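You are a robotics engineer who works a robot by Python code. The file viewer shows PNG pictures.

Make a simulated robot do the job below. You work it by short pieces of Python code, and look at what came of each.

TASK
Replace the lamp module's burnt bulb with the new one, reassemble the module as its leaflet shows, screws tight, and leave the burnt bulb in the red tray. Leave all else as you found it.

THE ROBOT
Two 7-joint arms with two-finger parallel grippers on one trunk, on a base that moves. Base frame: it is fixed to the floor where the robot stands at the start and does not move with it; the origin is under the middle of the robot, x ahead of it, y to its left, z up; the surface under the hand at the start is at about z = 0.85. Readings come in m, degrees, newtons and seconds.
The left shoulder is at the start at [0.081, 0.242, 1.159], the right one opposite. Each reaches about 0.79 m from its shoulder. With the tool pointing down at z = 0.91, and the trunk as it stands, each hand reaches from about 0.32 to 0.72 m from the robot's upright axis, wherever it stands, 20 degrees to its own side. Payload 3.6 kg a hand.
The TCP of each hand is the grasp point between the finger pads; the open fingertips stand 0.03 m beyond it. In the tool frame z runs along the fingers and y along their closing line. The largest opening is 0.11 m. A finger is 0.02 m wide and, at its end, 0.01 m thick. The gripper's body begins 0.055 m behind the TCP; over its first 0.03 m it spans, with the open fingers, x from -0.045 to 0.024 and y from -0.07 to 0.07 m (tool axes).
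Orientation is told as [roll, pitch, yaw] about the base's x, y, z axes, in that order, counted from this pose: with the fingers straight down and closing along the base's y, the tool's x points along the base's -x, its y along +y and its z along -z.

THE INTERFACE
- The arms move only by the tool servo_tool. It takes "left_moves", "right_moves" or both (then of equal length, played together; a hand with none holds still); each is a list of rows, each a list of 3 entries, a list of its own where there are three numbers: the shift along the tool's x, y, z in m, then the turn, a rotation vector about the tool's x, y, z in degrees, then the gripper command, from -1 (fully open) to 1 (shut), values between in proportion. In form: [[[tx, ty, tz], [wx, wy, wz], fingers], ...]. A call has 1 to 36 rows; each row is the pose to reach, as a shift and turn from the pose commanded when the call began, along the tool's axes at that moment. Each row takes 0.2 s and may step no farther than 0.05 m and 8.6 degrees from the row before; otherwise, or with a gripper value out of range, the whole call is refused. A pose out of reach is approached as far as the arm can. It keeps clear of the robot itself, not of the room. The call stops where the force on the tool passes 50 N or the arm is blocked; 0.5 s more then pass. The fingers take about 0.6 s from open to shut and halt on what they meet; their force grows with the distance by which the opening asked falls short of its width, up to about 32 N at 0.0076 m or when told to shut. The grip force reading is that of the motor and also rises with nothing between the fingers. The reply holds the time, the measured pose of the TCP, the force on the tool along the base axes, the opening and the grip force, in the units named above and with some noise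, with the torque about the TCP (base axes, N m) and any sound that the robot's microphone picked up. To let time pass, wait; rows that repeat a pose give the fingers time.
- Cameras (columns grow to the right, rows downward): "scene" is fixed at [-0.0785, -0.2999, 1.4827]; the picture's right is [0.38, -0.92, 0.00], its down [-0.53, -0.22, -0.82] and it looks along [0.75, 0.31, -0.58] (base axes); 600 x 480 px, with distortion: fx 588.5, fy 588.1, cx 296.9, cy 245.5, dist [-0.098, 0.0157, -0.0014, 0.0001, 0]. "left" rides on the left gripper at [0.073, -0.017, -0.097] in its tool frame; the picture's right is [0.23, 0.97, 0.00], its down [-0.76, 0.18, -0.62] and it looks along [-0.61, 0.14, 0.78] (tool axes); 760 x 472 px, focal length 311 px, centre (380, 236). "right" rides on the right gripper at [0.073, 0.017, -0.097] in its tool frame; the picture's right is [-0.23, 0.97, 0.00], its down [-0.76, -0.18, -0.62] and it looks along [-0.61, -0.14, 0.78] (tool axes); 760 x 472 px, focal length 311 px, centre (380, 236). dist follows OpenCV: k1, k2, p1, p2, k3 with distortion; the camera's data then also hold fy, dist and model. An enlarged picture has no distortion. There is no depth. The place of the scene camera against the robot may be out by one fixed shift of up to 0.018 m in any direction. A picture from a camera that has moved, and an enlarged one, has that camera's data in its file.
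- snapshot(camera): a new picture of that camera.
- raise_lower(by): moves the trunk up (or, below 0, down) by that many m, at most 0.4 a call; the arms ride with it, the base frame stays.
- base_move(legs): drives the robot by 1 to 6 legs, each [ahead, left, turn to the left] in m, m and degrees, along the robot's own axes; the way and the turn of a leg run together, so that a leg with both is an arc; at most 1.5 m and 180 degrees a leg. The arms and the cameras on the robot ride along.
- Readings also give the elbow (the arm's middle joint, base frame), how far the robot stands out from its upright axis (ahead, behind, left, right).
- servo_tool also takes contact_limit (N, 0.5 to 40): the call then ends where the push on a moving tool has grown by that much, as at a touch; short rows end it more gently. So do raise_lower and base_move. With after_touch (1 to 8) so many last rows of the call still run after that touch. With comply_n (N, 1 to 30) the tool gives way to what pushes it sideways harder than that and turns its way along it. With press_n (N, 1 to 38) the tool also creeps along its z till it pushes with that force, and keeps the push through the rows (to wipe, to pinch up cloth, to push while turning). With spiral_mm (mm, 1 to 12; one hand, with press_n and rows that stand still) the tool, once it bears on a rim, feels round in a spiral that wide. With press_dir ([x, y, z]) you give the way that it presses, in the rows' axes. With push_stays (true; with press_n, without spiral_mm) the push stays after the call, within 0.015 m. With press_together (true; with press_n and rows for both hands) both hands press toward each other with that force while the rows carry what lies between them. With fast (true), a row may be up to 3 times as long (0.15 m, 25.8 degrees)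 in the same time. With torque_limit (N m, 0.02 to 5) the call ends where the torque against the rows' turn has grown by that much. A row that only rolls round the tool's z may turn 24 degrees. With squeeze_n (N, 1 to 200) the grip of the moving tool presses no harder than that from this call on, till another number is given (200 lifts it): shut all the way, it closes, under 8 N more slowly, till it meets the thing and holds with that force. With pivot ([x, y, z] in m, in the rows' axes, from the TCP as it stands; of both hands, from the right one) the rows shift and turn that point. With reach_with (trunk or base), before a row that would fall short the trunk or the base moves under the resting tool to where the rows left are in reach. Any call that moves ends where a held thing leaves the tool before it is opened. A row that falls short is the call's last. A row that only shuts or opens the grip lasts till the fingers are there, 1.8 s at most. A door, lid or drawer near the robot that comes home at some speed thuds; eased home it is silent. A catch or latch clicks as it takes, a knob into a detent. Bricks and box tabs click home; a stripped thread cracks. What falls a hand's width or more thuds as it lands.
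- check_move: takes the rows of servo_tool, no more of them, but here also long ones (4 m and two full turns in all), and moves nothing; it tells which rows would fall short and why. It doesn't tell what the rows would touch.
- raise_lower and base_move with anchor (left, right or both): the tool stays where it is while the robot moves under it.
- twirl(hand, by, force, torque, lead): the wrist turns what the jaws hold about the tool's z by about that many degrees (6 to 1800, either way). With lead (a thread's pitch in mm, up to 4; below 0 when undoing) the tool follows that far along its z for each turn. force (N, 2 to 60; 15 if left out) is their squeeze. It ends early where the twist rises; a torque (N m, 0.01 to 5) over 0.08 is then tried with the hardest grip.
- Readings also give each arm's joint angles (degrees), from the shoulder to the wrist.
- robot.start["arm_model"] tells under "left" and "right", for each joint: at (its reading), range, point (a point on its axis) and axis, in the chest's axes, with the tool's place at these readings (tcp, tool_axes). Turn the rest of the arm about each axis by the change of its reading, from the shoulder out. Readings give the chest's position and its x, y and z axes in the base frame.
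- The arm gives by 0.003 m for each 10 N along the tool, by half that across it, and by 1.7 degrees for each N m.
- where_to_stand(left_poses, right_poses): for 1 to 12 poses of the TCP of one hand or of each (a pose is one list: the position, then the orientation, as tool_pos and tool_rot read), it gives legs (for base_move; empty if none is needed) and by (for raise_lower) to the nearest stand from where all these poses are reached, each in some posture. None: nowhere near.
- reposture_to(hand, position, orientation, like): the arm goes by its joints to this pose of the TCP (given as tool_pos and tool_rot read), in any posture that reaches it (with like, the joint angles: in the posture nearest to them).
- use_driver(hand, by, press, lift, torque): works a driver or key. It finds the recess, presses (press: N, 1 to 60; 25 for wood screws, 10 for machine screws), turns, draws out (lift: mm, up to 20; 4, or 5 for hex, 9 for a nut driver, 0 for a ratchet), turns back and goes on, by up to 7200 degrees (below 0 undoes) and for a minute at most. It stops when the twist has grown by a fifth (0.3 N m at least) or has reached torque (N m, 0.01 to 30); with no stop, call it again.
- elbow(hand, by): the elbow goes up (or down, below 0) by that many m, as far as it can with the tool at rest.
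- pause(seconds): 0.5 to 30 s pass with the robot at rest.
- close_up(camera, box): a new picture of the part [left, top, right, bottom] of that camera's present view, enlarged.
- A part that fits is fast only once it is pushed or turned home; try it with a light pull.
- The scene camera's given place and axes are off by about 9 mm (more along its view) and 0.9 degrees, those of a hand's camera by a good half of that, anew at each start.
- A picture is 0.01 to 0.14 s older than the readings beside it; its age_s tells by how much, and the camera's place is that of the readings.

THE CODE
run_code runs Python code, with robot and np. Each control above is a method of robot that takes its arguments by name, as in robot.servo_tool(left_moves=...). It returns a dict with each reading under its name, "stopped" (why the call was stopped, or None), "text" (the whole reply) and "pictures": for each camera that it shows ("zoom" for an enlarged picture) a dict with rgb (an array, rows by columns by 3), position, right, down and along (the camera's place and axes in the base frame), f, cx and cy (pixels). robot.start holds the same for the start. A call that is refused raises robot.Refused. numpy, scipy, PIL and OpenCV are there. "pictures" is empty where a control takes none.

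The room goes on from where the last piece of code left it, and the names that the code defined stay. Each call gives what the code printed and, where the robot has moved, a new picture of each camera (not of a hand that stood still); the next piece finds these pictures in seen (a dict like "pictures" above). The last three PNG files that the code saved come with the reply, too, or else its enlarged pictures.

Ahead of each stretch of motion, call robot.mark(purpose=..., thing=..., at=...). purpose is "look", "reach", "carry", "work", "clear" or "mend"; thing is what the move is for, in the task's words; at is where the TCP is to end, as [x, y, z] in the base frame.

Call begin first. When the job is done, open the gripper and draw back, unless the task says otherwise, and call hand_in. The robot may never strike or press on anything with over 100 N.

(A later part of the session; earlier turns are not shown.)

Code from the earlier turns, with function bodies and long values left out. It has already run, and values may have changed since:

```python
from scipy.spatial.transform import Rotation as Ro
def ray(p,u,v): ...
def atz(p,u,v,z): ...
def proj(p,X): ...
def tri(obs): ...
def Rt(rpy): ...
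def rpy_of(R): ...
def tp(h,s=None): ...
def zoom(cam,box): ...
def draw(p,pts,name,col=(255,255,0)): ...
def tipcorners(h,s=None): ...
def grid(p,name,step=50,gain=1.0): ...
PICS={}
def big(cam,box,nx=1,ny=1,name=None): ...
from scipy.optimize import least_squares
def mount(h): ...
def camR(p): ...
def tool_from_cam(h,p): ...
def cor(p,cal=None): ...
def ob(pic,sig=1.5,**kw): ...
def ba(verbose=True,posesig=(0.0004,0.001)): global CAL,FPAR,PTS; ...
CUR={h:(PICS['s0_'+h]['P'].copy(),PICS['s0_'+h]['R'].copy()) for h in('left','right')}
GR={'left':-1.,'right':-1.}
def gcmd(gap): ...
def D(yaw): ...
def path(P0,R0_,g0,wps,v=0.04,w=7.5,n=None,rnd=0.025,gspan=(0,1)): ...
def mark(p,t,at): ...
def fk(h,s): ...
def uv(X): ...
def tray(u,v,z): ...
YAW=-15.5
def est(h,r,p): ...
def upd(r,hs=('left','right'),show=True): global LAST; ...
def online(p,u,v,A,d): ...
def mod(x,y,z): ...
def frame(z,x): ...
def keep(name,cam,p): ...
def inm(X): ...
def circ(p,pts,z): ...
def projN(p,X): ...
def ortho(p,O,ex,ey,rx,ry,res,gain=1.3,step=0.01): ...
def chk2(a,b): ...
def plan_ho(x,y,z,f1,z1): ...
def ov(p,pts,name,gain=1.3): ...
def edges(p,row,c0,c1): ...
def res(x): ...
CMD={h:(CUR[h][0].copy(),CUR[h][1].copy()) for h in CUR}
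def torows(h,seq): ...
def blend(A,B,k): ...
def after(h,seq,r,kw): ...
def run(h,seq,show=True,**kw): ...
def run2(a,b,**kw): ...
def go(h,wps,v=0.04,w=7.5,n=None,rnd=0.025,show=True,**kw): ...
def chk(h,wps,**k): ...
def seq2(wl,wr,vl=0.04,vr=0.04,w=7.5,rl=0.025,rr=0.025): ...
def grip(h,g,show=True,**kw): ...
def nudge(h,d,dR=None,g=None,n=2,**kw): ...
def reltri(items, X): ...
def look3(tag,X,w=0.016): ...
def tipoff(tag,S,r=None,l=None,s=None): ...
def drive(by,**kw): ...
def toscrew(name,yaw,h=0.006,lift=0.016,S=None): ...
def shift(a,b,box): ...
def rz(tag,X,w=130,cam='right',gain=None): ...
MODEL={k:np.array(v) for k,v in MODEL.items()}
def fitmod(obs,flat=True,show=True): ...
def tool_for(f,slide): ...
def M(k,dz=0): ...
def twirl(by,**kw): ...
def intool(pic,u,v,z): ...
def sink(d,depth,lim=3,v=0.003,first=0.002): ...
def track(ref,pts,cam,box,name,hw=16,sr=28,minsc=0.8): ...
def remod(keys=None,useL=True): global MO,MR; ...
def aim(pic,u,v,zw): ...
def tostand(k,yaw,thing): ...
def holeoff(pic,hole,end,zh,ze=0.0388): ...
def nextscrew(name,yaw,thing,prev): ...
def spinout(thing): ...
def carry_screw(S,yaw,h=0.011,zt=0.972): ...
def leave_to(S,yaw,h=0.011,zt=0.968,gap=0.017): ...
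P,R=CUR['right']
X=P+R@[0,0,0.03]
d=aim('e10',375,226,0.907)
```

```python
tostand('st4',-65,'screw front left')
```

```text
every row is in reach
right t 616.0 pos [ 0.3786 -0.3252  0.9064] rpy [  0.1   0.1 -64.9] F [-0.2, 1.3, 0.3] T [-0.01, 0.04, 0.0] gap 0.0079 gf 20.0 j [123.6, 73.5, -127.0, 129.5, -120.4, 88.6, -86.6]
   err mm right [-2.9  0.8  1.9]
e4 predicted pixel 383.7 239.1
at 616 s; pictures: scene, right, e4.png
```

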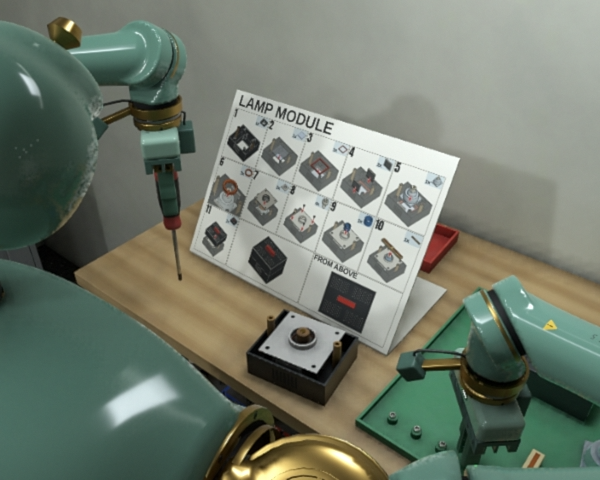

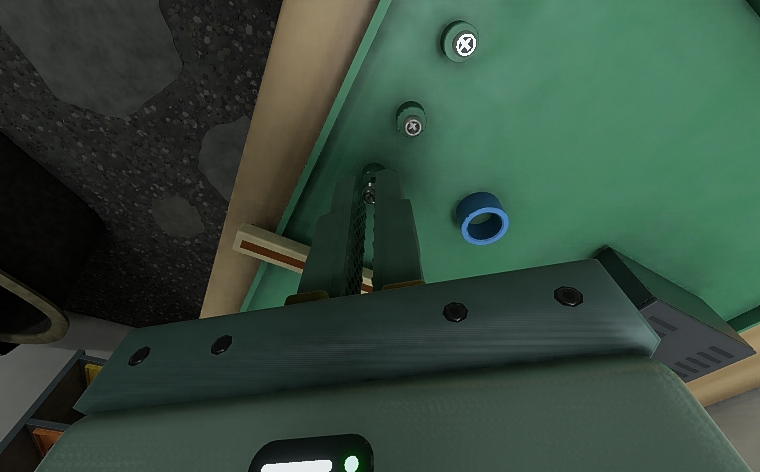

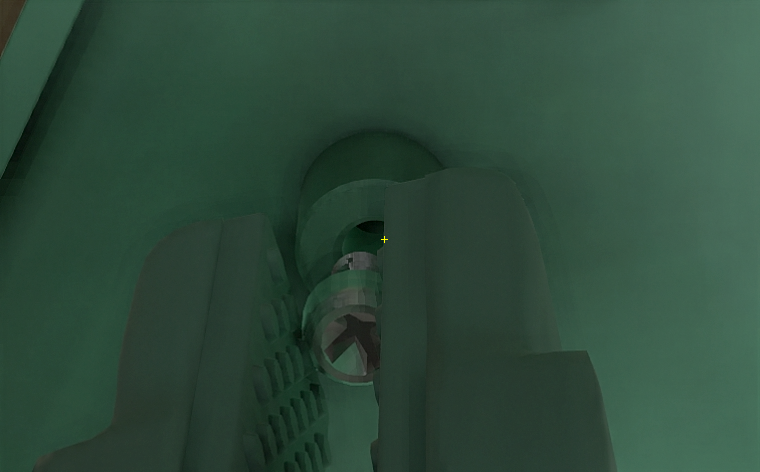

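```python
d=holeoff('e4',(378,248),(357,274),0.8624,ze=0.0375)
e=CUR['right'][0]-CMD['right'][0]; e[2]=0; print(d,e)
r=nudge('right',d+0.5*e+[0,0,-0.004],n=2)
z=rz('e5',PTS['st4'],w=126)
```

```text
hole-end mm [-1.46  1.36  6.5 ]
[ 0.0019 -0.0007  0.    ] [-0.0018  0.0005  0.    ]
right t 616.8 pos [ 0.3807 -0.3262  0.9025] rpy [  0.2   0.1 -64.9] F [0.1, -0.7, 0.9] T [-0.01, 0.03, 0.03] gap 0.0079 gf 20.5 j [122.8, 73.2, -127.1, 128.9, -120.6, 87.7, -86.5]
   err mm right [-0.6 -0.1  1.2]
e5 predicted pixel 384.9 239.4
at 617 s; pictures: scene, right, e5.png
```

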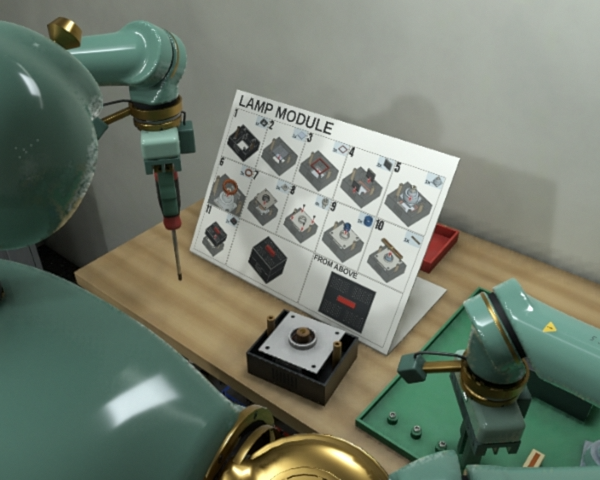

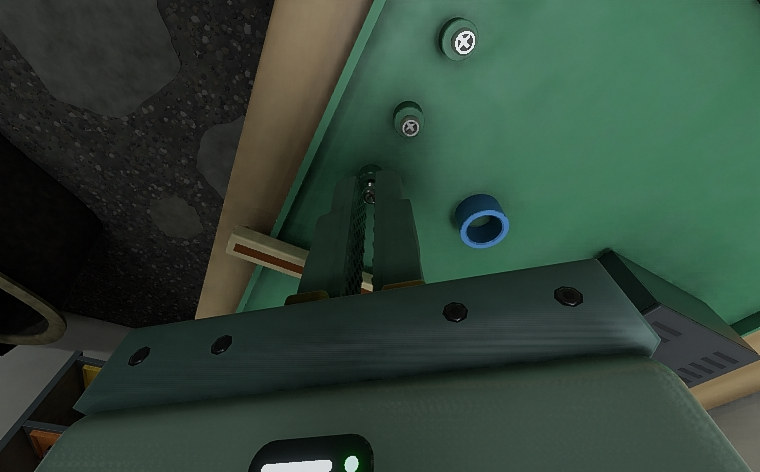

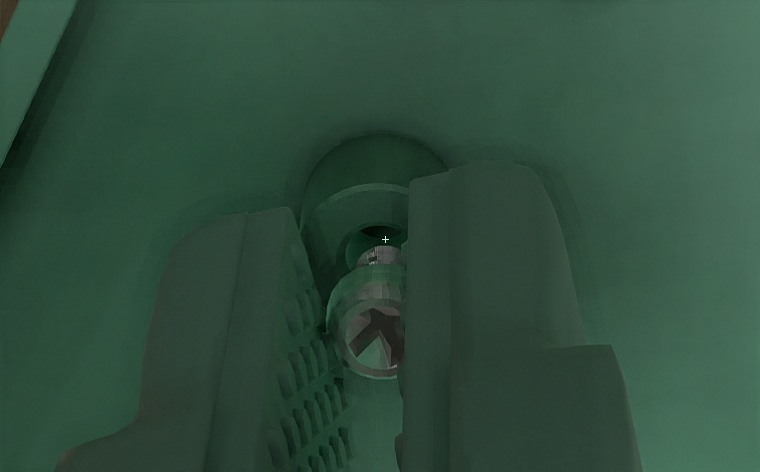

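```python
d=holeoff('e5',(381,254),(382,268),0.8624,ze=0.0375)
r=sink(0.3*d,0.013,lim=5,v=0.0028,first=0.0005)
h=CUR['right'][0][2]-0.03-0.8624; print('tips over stand',h)
c=big('scene',[230,300,370,412],name='p31_s'); grid(c,'c.png',gain=1.3)
a=big('left',[90,120,270,280],name='p31_l'); grid(a,'a.png',gain=1.3)
remod(keys=('po','r_')); z=rz('e5',PTS['st4'],w=126)
```

```text
hole-end mm [-0.08 -0.17  2.59]
right t 618.3 pos [ 0.381  -0.3251  0.8945] rpy [  0.1   0.1 -64.9] F [-1.1, 0.0, 1.8] T [-0.01, 0.05, 0.01] gap 0.0079 gf 20.4 j [121.3, 72.7, -127.2, 128.4, -121.0, 86.4, -85.8]
STOPPED: stopped in row 5 (right hand): the force on the tool changed by as much as was asked; the commanded pose now lies on the row's line, as far along as the tool got
  >> ["stopped in row 5 (right hand): the force on the tool changed by as much as was asked; the commanded pose now lies on the row's line, as far along as the tool got"]
tips over stand 0.0021332292751408133
module [-0.0006  0.0008  0.85  ] turn 8.69 n 3 rms 0.13
e5 predicted pixel 383.8 237.9
at 618 s; pictures: scene, right, c.png, a.png, e5.png
```

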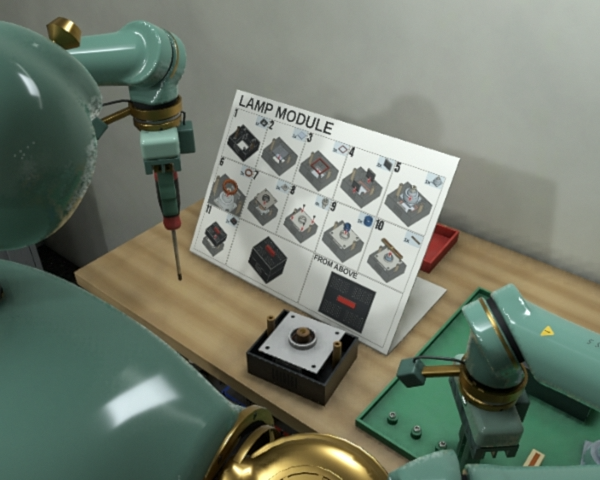

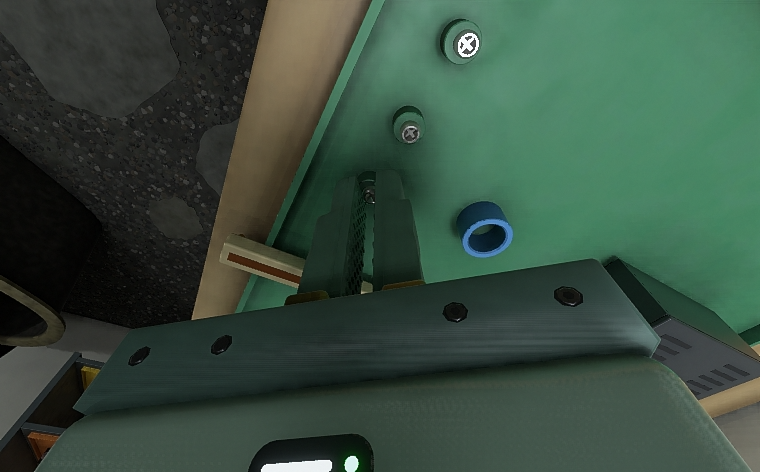

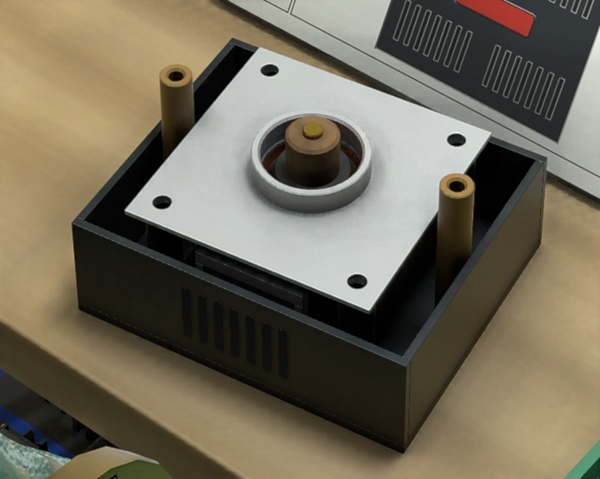

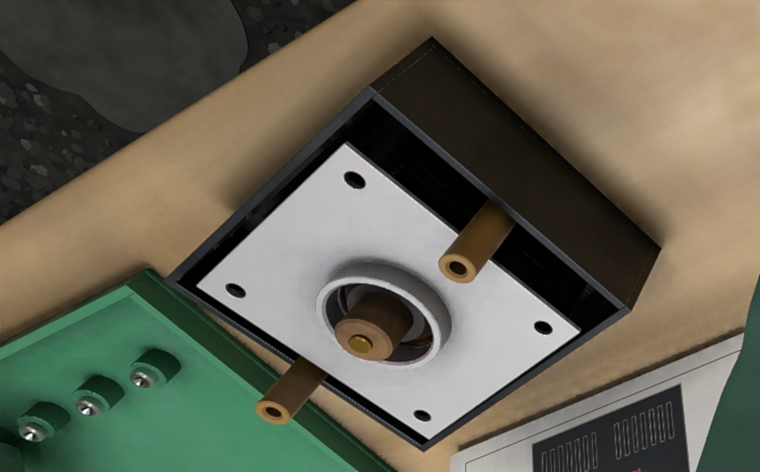

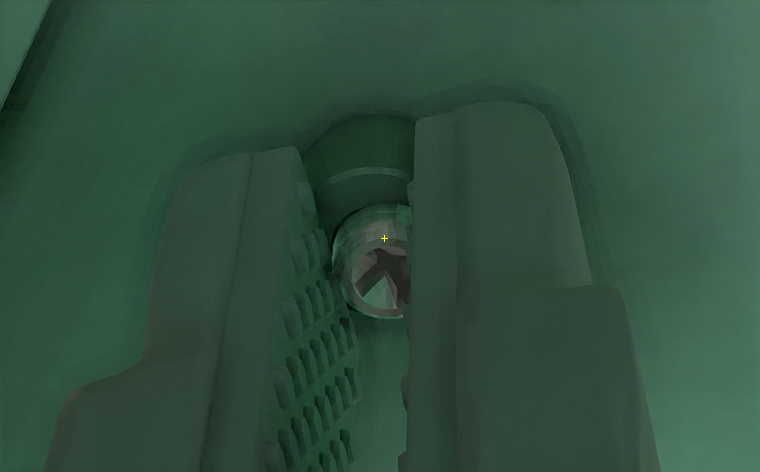

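```python
oS2=dict(post_L=(176,75),post_R=(457,185),r_FL=(72,222),r_FR=(407,362),r_BR=(546,158),r_BL=(232,38),b_FR=(404,452))
oL2=dict(post_L=(457,268),post_R=(273,411),r_FL=(371,86),r_FR=(166,280),r_BL=(631,310),r_BR=(424,450),b_FL=(432,37),b_BL=(661,248))
fitmod({'p31_s':oS2}); fitmod({'p31_l':oL2}); MO,MR=fitmod({'p31_s':oS2,'p31_l':oL2})
PO,PRm=fitmod({'p31_s':dict(pl_FL=(124,211),pl_FR=(372,311),pl_BR=(491,133),pl_BL=(258,47)),'p31_l':dict(pl_FL=(346,143),pl_FR=(196,287),pl_BL=(580,330))})
REFS=[('p31_s',oS2,'scene',[230,300,370,412]),('p31_l',oL2,'left',[90,120,270,280])]; REFO,REFR=MO.copy(),MR.copy()
def remod(keys=None,useL=True):
    global MO,MR
    rows=[]
    for ref,pts,cam,box in REFS:
        if cam=='left' and not useL: continue
        pts={k:v for k,v in pts.items() if (keys is None or k[:2] in keys) and 17<v[1]<(454 if cam=='left' else 462)}
        now=track(ref,pts,cam,box,'trk_'+cam,hw=14,sr=45,minsc=0.85); q=cor(PICS[ref])
        for k,uv_ in now.items():
            z=0.85+MODEL[k][2]; rows.append((MODEL[k],atz(q,*uv_,z)-atz(q,*pts[k],z),cam,k))
    def res(x): return np.concatenate([((REFR@(Ro.from_rotvec([0,0,x[2]]).apply(m)-m))[:2]+x[:2]-d[:2])*1e3 for m,d,_,_ in rows])
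    s=least_squares(res,np.zeros(3),x_scale=0.001,loss='cauchy',f_scale=0.5)
    MO=REFO+[s.x[0],s.x[1],0]; MR=REFR@Ro.from_rotvec([0,0,s.x[2]]).as_matrix()
    print('module',inm(MO),'turn',round(myaw()-YAW,2),'n',len(rows),'res',np.abs(s.fun).reshape(-1,2).max(1).round(1))
def myaw(Rm=None): Rm=MR if Rm is None else Rm; return np.degrees(np.arctan2(Rm[1,0],Rm[0,0]))
P=CUR['right'][0].copy()
mark('clear','screw front left',P+[0,0,0.06])
grip('right',gcmd(0.017),show=False)
hov=PO.copy(); hov[2]=0.958
RP=D(myaw(PRm)-90)
w=[(np.array([P[0],P[1],0.965]),None,gcmd(0.017)),(mod(-0.005,-0.04,0.975),RP,gcmd(0.054)),(hov,RP,gcmd(0.054))]
c=chk('right',w,v=0.03); print(c)
if c.startswith('every'):
    mark('reach','clamp plate',hov); go('right',w,v=0.03,rnd=0.015)
    b=big('right',[230,30,520,260],name='p32_r'); grid(b,'b.png',gain=1.2)
```

```text
module [-0.0018 -0.0003  0.85  ] turn [0.   0.   8.87] rms mm 0.32
module [-0.0003  0.0009  0.85  ] turn [0.   0.   8.85] rms mm 0.48
module [-0.0007  0.0005  0.85  ] turn [0.  0.  8.8] rms mm 0.72
module [-0.0006  0.0012  0.85  ] turn [0.   0.   9.64] rms mm 0.91
every row is in reach
right t 622.0 pos [ 0.4647 -0.0752  0.9587] rpy [  0.2  -0.4 -96. ] F [-0.3, 0.0, 0.6] T [-0.01, 0.01, -0.03] gap 0.0536 gf 0.0 j [113.0, 24.6, -103.9, 104.8, -110.0, 94.8, -34.5]
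   err mm right [-0.1  0.3  0.7]
at 622 s; pictures: scene, right, b.png
```

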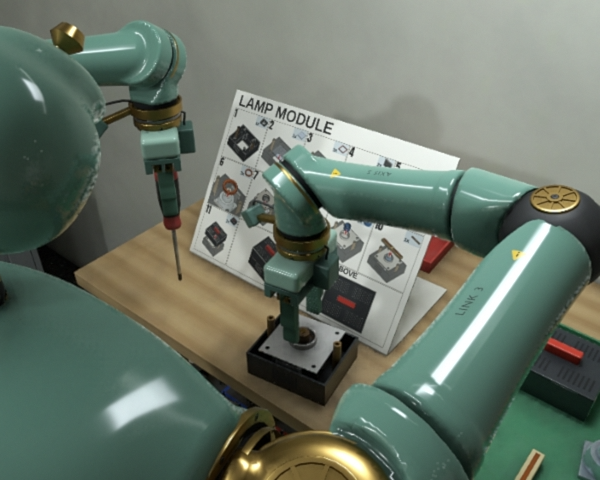

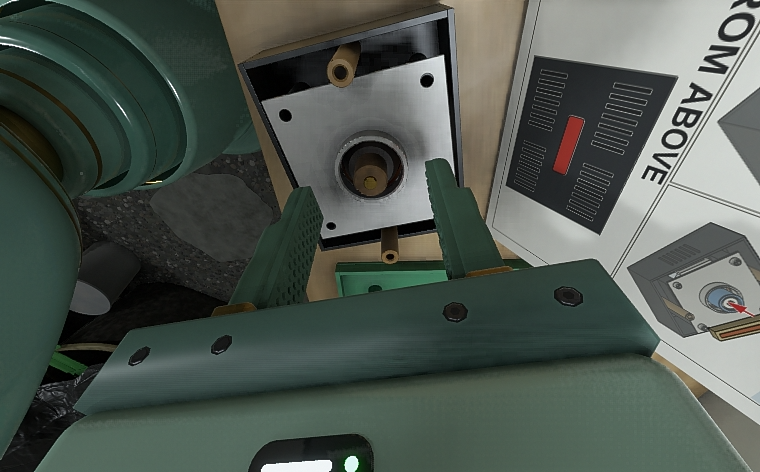

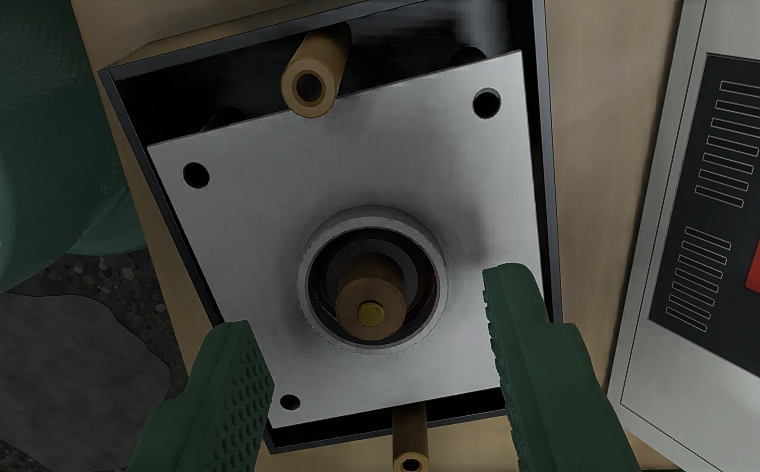

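```python
for n,sx,sy in(('FL',-1,1),('FR',-1,-1),('BL',1,1),('BR',1,-1)): MODEL['h_'+n]=np.array([sx*0.0359,sy*0.0359,0.050])
PO,PRm=fitmod({'p32_r':dict(pl_FL=(147,146),pl_BL=(522,50),pl_FR=(272,428),h_FL=(196,175),h_BL=(487,103),h_FR=(290,402))})
fitmod({'p32_r':dict(post_L=(308,88),post_R=(411,465),r_FL=(98,70),r_FR=(271,455))})
g=PO.copy(); g[2]=0.9318
mark('reach','clamp plate',g)
r=go('right',[(g,D(myaw(PRm)-90),gcmd(0.048))],v=0.012)
mark('work','clamp plate',g+[0,0,0.03])
r=grip('right',1.0,squeeze_n=15)
PL_GRIP=(CUR['right'][0].copy(),CUR['right'][1].copy())
b=big('right',[230,30,520,260],name='p33_r'); grid(b,'b.png',gain=1.2)
if 0.035<r['right_finger_gap']<0.043:
    r=go('right',[(CMD['right'][0]+[0,0,0.036],None,None)],v=0.006,contact_limit=6)
    c=big('scene',[230,300,370,412],name='p34_s'); grid(c,'c.png',gain=1.3)
    a=big('left',[90,120,270,280],name='p34_l'); grid(a,'a.png',gain=1.3)
```

```text
module [-0.0008  0.001   0.85  ] turn [0.   0.   9.47] rms mm 0.27
module [-0.0011  0.0002  0.85  ] turn [0.   0.   8.98] rms mm 0.21
right t 623.2 pos [ 0.4651 -0.0755  0.9302] rpy [ -0.   -0.1 -95.9] F [-0.1, 1.0, 0.9] T [-0.01, 0.0, 0.01] gap 0.0477 gf 0.1 j [109.8, 24.3, -105.2, 104.5, -112.0, 92.0, -33.0]
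   err mm right [ 0.6  0.2 -1.6]
right t 624.5 pos [ 0.4656 -0.0755  0.9303] rpy [  0.1  -0.1 -96. ] F [0.7, -0.6, 1.2] T [0.0, -0.05, 0.02] gap 0.0388 gf 15.5 j [109.8, 24.3, -105.2, 104.4, -112.1, 92.0, -33.0]
right t 626.5 pos [ 0.4663 -0.0763  0.9655] rpy [ -0.   -0.1 -96. ] F [0.0, -0.3, -0.1] T [0.02, 0.02, 0.01] gap 0.0388 gf 14.9 j [113.7, 24.8, -103.5, 104.5, -109.1, 95.3, -35.4]
   err mm right [ 1.6 -0.7 -1.7]
at 626 s; pictures: scene, right, b.png, c.png, a.png
```

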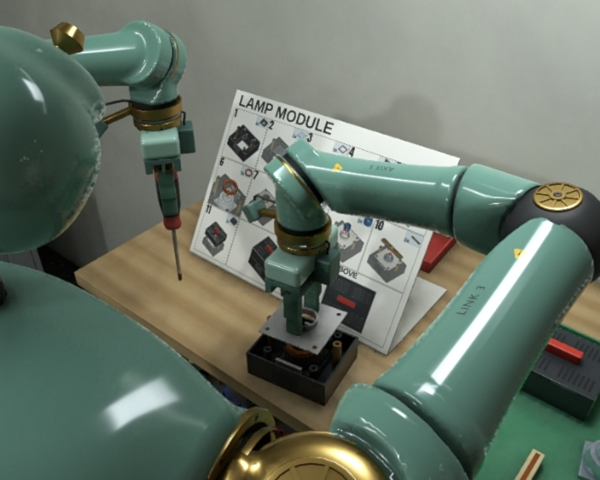

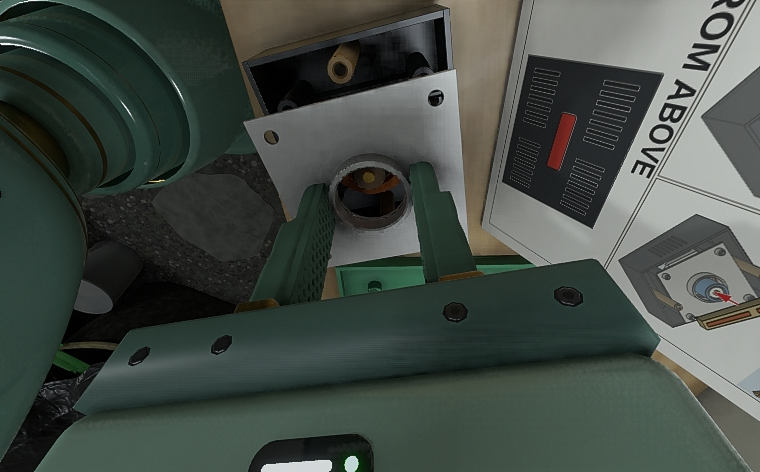

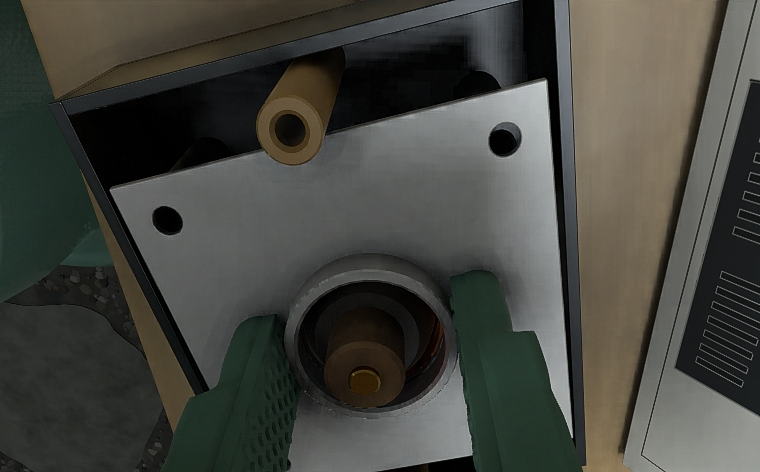

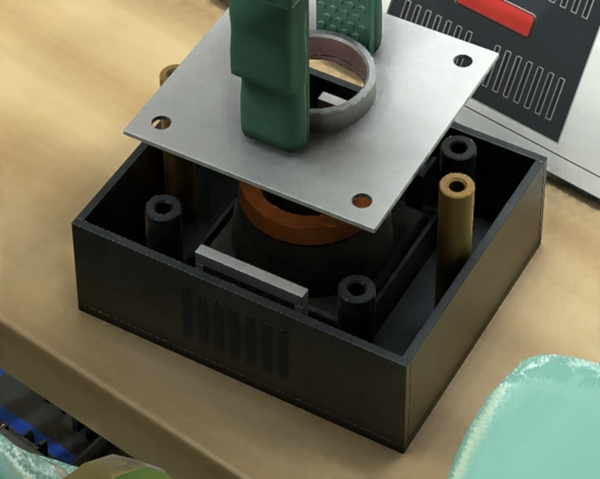

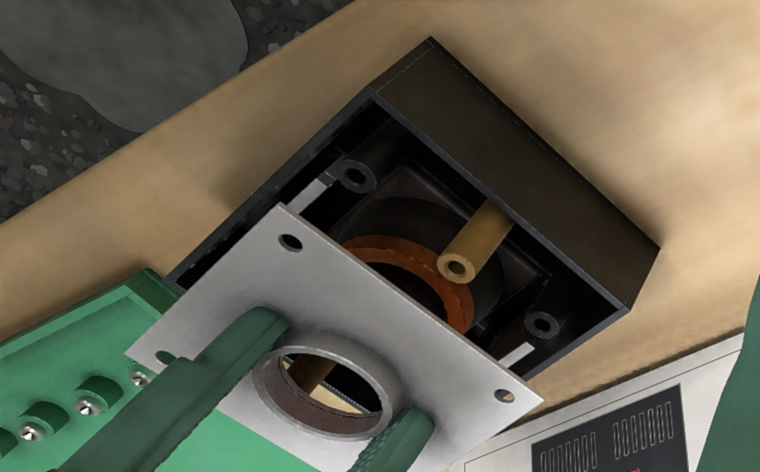

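```python
q=cor(PICS['p17_rf'])
for u,v in[(157,235),(84,271),(226,300)]: print(uv(atz(q,u,v,0.855)))
pp=tray(0.058,0.385,0.893)
P=CMD['right'][0].copy()
w=[(P+[0,0,0.015],None,None),(tray(0.058,0.33,0.975),D(-107.2),None),(pp+[0,0,0.03],None,None),(pp,None,None)]
c=chk('right',w+[(pp-[0,0,0.012],None,None)]); print(pp,c)
if c.startswith('every'):
    mark('carry','clamp plate',pp-[0,0,0.008]); go('right',w,rnd=0.02)
    c=big('scene',[230,300,370,412],name='p35_s'); grid(c,'c.png',gain=2.0)
    a=big('left',[90,120,270,280],name='p35_l'); grid(a,'a.png',gain=2.2)
    b=big('right',[400,0,760,224],name='p35_r'); grid(b,'b.png',gain=1.2)
```

```text
[0.1031 0.259 ]
[0.1177 0.3214]
[0.1624 0.2505]
[ 0.3315 -0.5639  0.893 ] every row is in reach
right t 630.0 pos [ 0.3327 -0.5628  0.8916] rpy [  -0.2    0.  -107.2] F [-0.7, 0.4, -0.3] T [0.0, 0.0, 0.0] gap 0.0388 gf 15.4 j [125.5, 104.1, -121.3, 105.5, -129.5, 102.7, -101.5]
   err mm right [ 1.1  1.2 -1.4]
at 630 s; pictures: scene, right, c.png, a.png, b.png
```

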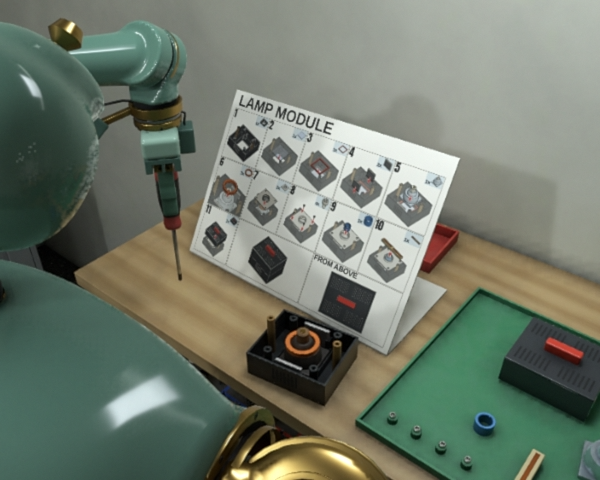

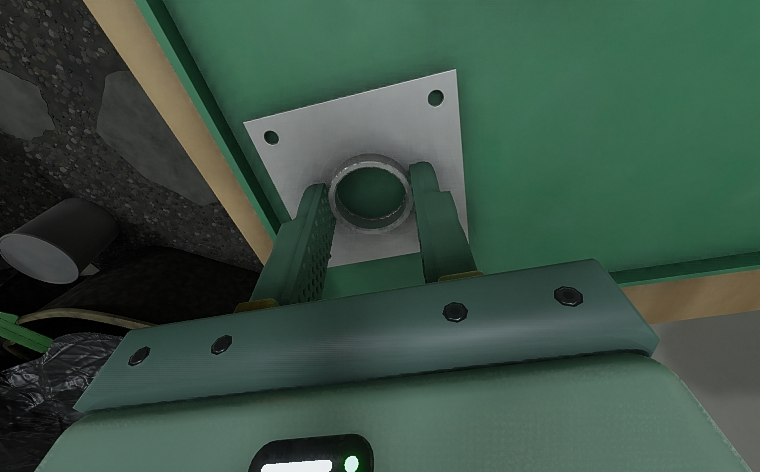

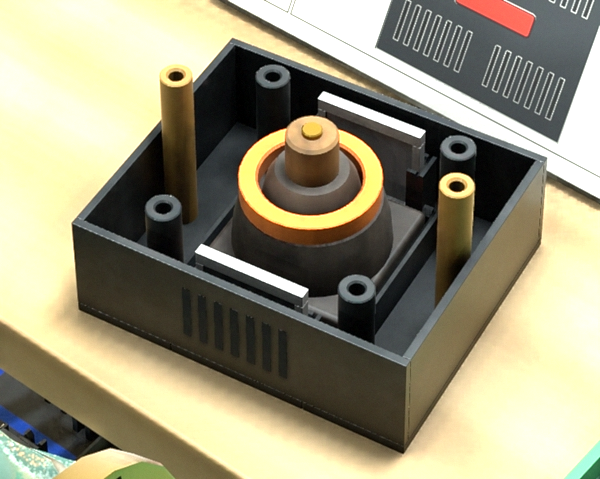

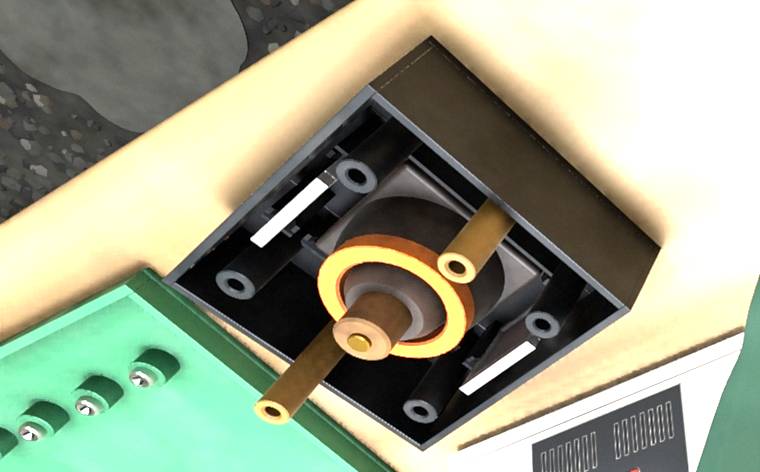

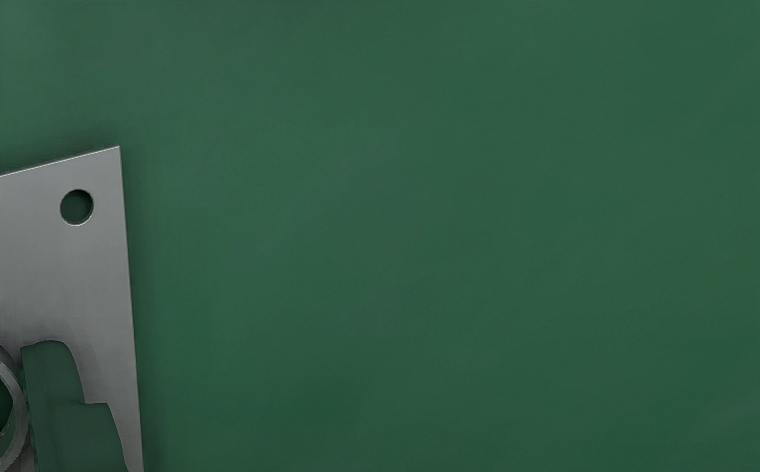

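```python
def inM(X): return MR.T@(np.array(X)-MO)
s_,l_=cor(PICS['p35_s']),cor(PICS['p35_l'])
for n,a,b in(('boss FL',(162,207),(355,176)),('boss FR',(357,288),(234,284)),('boss BR',(458,148),(421,411)),('boss BL',(273,76),(542,325)),('bulbtop',(313,129),(360,345)),('ring',(311,178),(392,302)),('filter F right outer',(301,299),(251,239)),('filter B left',(323,92),(536,347)),('flange BR',(424,214),(0,0))):
    if b==(0,0): print(n,[inM(atz(s_,*a,z)) for z in(0.864,0.868)]); continue
    X,e=tri([(s_,*a),(l_,*b)]); print(n,inM(X),np.round(e,4))
for z in (0.896,0.898):
    cc,rr=circ(s_,[(238,178),(384,178),(311,231),(262,214),(362,214)],z); print('ring outer',inM(cc),rr)
print('flange FL',[inM(atz(l_,408,160,z)) for z in(0.864,0.868)],'BL',[inM(atz(l_,545,274,z)) for z in(0.864,0.868)])
P=CMD['right'][0].copy()
r=go('right',[(P-[0,0,0.012],None,None)],v=0.003,contact_limit=3)
PL_LAY=(CUR['right'][0].copy(),CUR['right'][1].copy())
```

```text
boss FL [-0.0365  0.0357  0.0474] [0.0006 0.0006]
boss FR [-0.0363 -0.0364  0.047 ] [0.0004 0.0004]
boss BR [ 0.0361 -0.0363  0.0464] [0.0006 0.0006]
boss BL [0.0358 0.0354 0.0469] [0.0005 0.0005]
bulbtop [ 0.0003 -0.0004  0.0686] [0.0007 0.0007]
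ring [-0.0005  0.0002  0.0463] [0.0004 0.0004]
filter F right outer [-0.0433 -0.0206  0.0407] [0.001 0.001]
filter B left [0.043  0.0195 0.0407] [0.0005 0.0005]
flange BR [array([ 0.0308, -0.0266,  0.014 ]), array([ 0.0273, -0.0282,  0.018 ])]
ring outer [0.     0.0006 0.046 ] 0.02414564473789998
ring outer [-0.0017 -0.0003  0.048 ] 0.024064048015679924
flange FL [array([-0.0287,  0.0255,  0.014 ]), array([-0.0288,  0.0289,  0.018 ])] BL [array([0.0304, 0.0257, 0.014 ]), array([0.0294, 0.0291, 0.018 ])]
right t 631.4 pos [ 0.3326 -0.5641  0.8877] rpy [  -0.3    0.  -107.2] F [-0.8, 0.8, -1.3] T [-0.01, 0.0, -0.01] gap 0.0388 gf 15.5 j [127.5, 104.3, -123.4, 104.9, -129.9, 102.5, -101.9]
STOPPED: stopped in row 5 (right hand): the force on the tool changed by as much as was asked; the commanded pose now lies on the row's line, as far along as the tool got
  >> ["stopped in row 5 (right hand): the force on the tool changed by as much as was asked; the commanded pose now lies on the row's line, as far along as the tool got"]
at 631 s; pictures: scene, right
```

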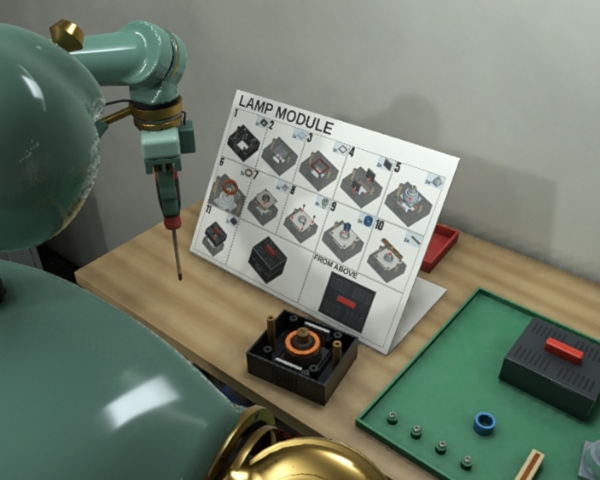

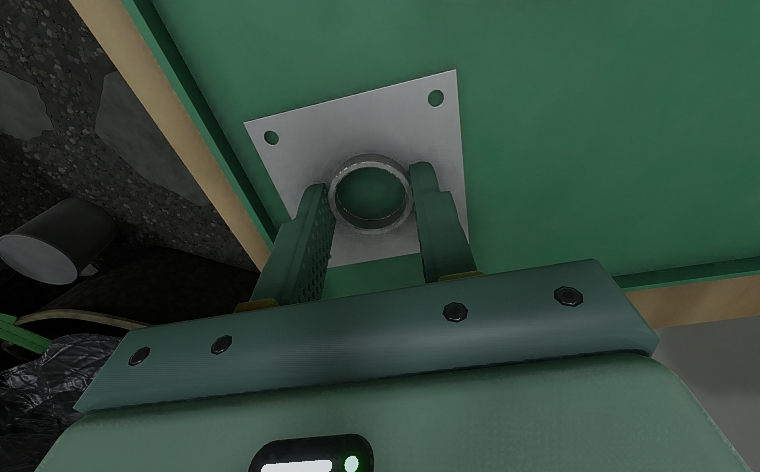

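```python
P=CUR['right'][0].copy()
mark('clear','clamp plate',P+[0,0,0.07])
grip('right',gcmd(0.054),show=False)
b=big('right',[230,30,520,280],name='p36_r')
hov=M((0,0,0)); hov[2]=0.958
RP=D(myaw()-90)
w=[(np.array([P[0],P[1],0.965]),None,None),(mod(-0.005,-0.05,0.978),RP,None),(hov,RP,None)]
c=chk('right',w); print(c)
if c.startswith('every'):
    mark('reach','orange ring',hov); go('right',w,rnd=0.02)
    b=big('right',[230,30,520,260],name='p37_r'); grid(b,'b.png',gain=2.0)
```

```text
every row is in reach
right t 635.7 pos [ 0.4587 -0.0748  0.9576] rpy [  0.1   0.1 -97. ] F [-0.2, 0.2, 0.5] T [0.01, -0.03, -0.03] gap 0.0544 gf 0.1 j [111.9, 25.3, -102.3, 106.3, -111.4, 95.8, -32.8]
   err mm right [-5.8  1.3 -0.4]
at 636 s; pictures: scene, right, b.png
```

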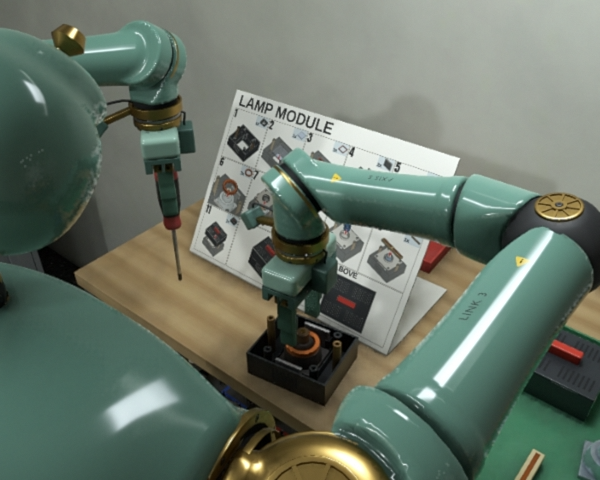

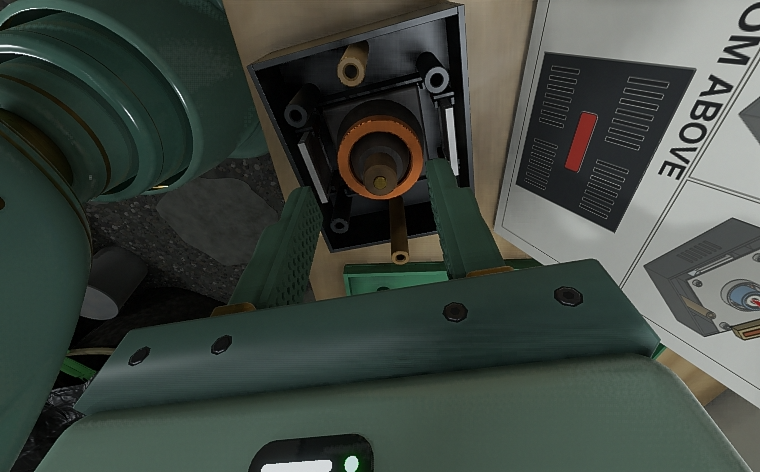

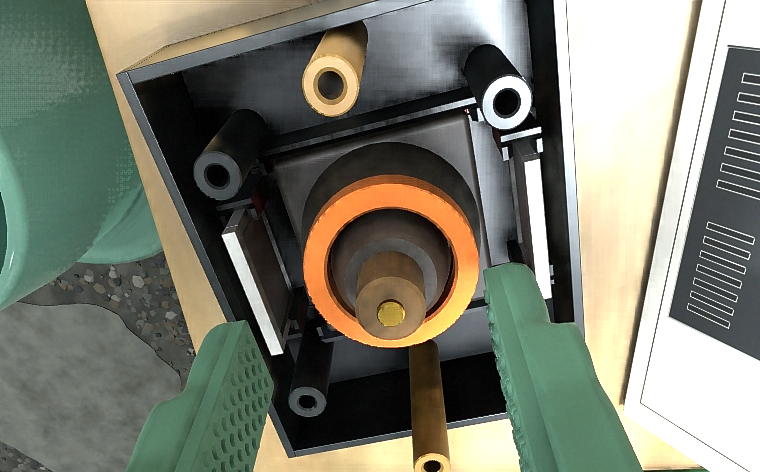

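```python
def after(h,seq,r,kw):
    GR[h]=seq[-1][2]; T=(seq[-1][0],seq[-1][1]); L=np.linalg.norm(T[0]-CMD[h][0])
    if r['stopped'] or any(k in kw for k in('press_n','comply_n','spiral_mm','after_touch')) : CMD[h]=(CUR[h][0].copy(),CUR[h][1].copy())
    else:
        e=CUR[h][0]-T[0]; print('   err mm',h,(e*1e3).round(1)); n=np.linalg.norm(e)
        k=max(0.4,1-0.0012/max(n,1e-6)); CMD[h]=(T[0]+k*e,blend(T,CUR[h],0.4)[1])
e=CUR['right'][0]-CMD['right'][0]; CMD['right']=(CUR['right'][0]-e/np.linalg.norm(e)*0.0012,CMD['right'][1])
for n,sx,sy in(('FL',-1,1),('FR',-1,-1),('BL',1,1),('BR',1,-1)): MODEL['o_'+n]=np.array([sx*0.0359,sy*0.0359,0.0472])
O2,R2=fitmod({'p37_r':dict(post_L=(330,85),post_R=(432,466),r_FL=(116,75),r_FR=(290,458),o_FL=(216,176),o_BL=(506,103),o_FR=(307,402))})
cc,rr=circ(cor(PICS['p37_r']),[(303,265),(479,265),(390,183),(391,348),(330,205),(455,322)],0.8968); print(R2.T@(cc-O2),rr)
g=np.array([cc[0],cc[1],0.9325])
mark('reach','orange ring',g-[0,0,0.010])
r=go('right',[(g+[0,0,0.012],RP,None),(g,RP,None)],v=0.012,rnd=0.005)
b=big('right',[230,30,520,260],name='p38_r'); grid(b,'b.png',gain=2.0)
```

```text
module [-0.002  -0.0005  0.85  ] turn [0.   0.   9.06] rms mm 0.21
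[-0.0001  0.0005  0.0468] 0.024092021084668926
right t 636.7 pos [ 0.4668 -0.0775  0.9321] rpy [  0.1   0.1 -96.5] F [-0.1, 0.4, 0.3] T [0.01, -0.03, 0.0] gap 0.0544 gf 0.0 j [109.2, 25.0, -103.9, 104.5, -113.1, 93.3, -33.4]
   err mm right [ 3.9 -1.2 -0.4]
at 637 s; pictures: scene, right, b.png
```

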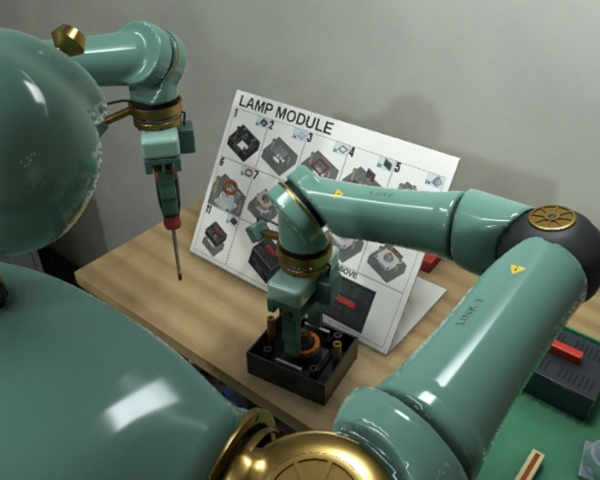

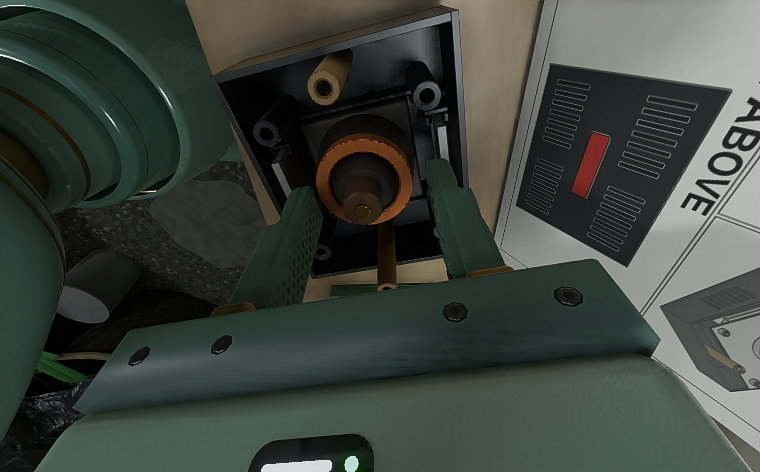

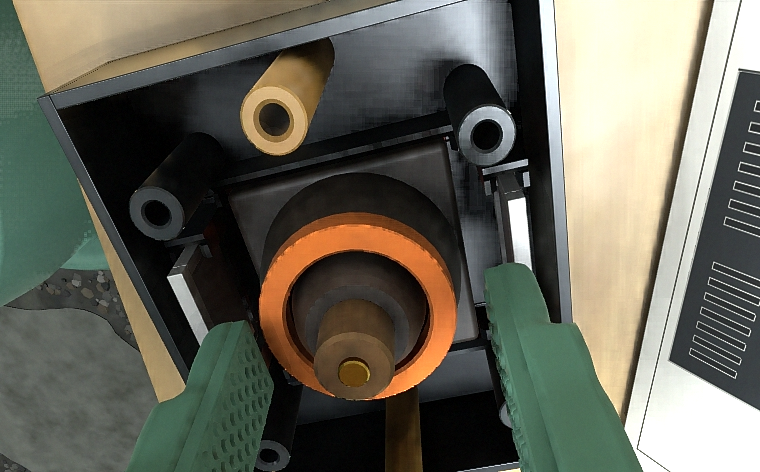

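```python
def after(h,seq,r,kw):
    GR[h]=seq[-1][2]; T=(seq[-1][0],seq[-1][1]); L=np.linalg.norm(T[0]-CMD[h][0])
    if r['stopped'] or any(k in kw for k in('press_n','comply_n','spiral_mm','after_touch')) : CMD[h]=(CUR[h][0].copy(),CUR[h][1].copy())
    else:
        e=CUR[h][0]-T[0]; print('   err mm',h,(e*1e3).round(1)); n=np.linalg.norm(e)
        k=min(0.35,0.001/max(n,1e-6)) if L>0.08 else 0.45; CMD[h]=(T[0]+k*e,blend(T,CUR[h],0.4)[1])
CMD['right']=(CUR['right'][0].copy(),CMD['right'][1])
cc,rr=circ(cor(PICS['p38_r']),[(259,310),(456,315),(356,223),(358,400),(290,247),(430,375)],0.8968); print(inm(cc),rr)
g=np.array([cc[0],cc[1],0.9222])
mark('reach','orange ring',g)
r=go('right',[(g+[0,0,0.008],RP,None),(g,RP,None)],v=0.004,rnd=0.001,contact_limit=3)
if not r['stopped']:
    mark('work','orange ring',g+[0,0,0.04])
    r=grip('right',1.0,squeeze_n=10)
    RING_GRIP=(CUR['right'][0].copy(),CUR['right'][1].copy())
b=big('right',[230,30,520,260],name='p39_r'); grid(b,'b.png',gain=2.0)
c=big('scene',[250,310,350,390],name='p39_s'); grid(c,'c.png',gain=1.8)
```

```text
[-0.0015 -0.0003  0.8968] 0.023975195666747325
right t 637.9 pos [ 0.4636 -0.0755  0.9234] rpy [  0.1   0.1 -96.5] F [-0.4, -0.2, 0.0] T [-0.03, 0.0, 0.0] gap 0.0544 gf 0.1 j [108.2, 24.9, -104.3, 105.1, -114.0, 92.5, -32.1]
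   err mm right [0.1 1.2 1.2]
right t 639.0 pos [ 0.4635 -0.076   0.9226] rpy [ -0.    0.  -96.5] F [1.9, 0.3, 0.5] T [0.0, -0.05, 0.02] gap 0.0472 gf 8.5 j [108.1, 24.8, -104.3, 104.9, -113.9, 92.5, -32.3]
at 639 s; pictures: scene, right, b.png, c.png
```

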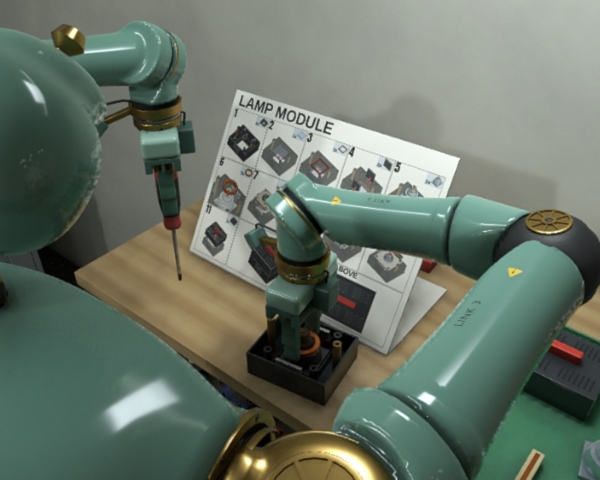

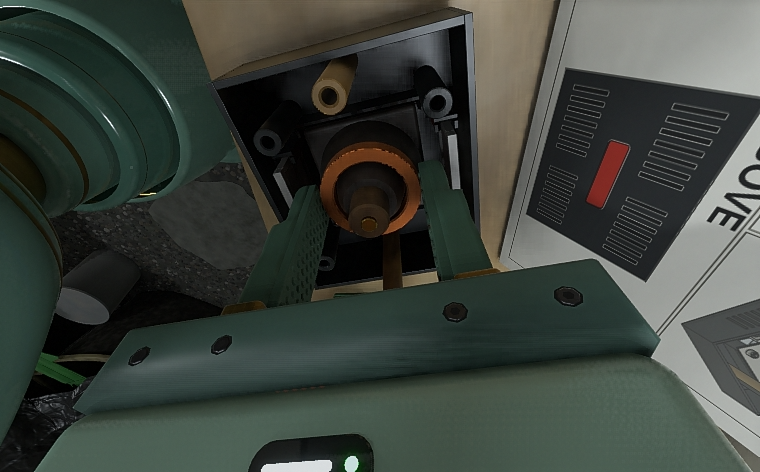

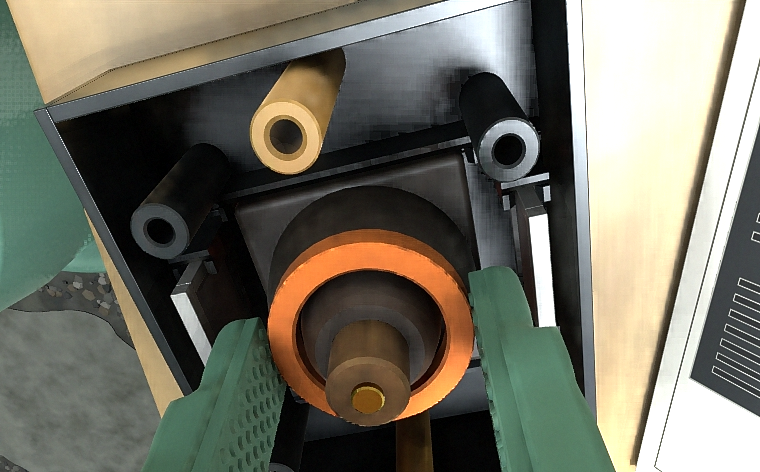

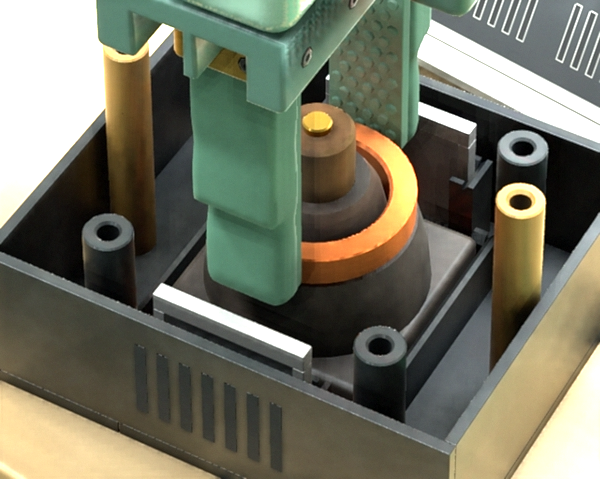

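```python
r=go('right',[(CMD['right'][0]+[0,0,0.042],None,None)],v=0.007,contact_limit=6)
c=big('scene',[250,300,350,380],name='p40_s'); grid(c,'c.png',gain=1.8)
```

```text
right t 641.3 pos [ 0.4622 -0.0781  0.9646] rpy [ -0.1   0.  -96.6] F [-0.2, -0.3, -0.4] T [0.0, 0.01, -0.02] gap 0.0472 gf 9.1 j [112.7, 25.6, -102.2, 105.7, -110.5, 96.4, -34.6]
   err mm right [-1.3 -2.  -0.2]
at 641 s; pictures: scene, right, c.png
```

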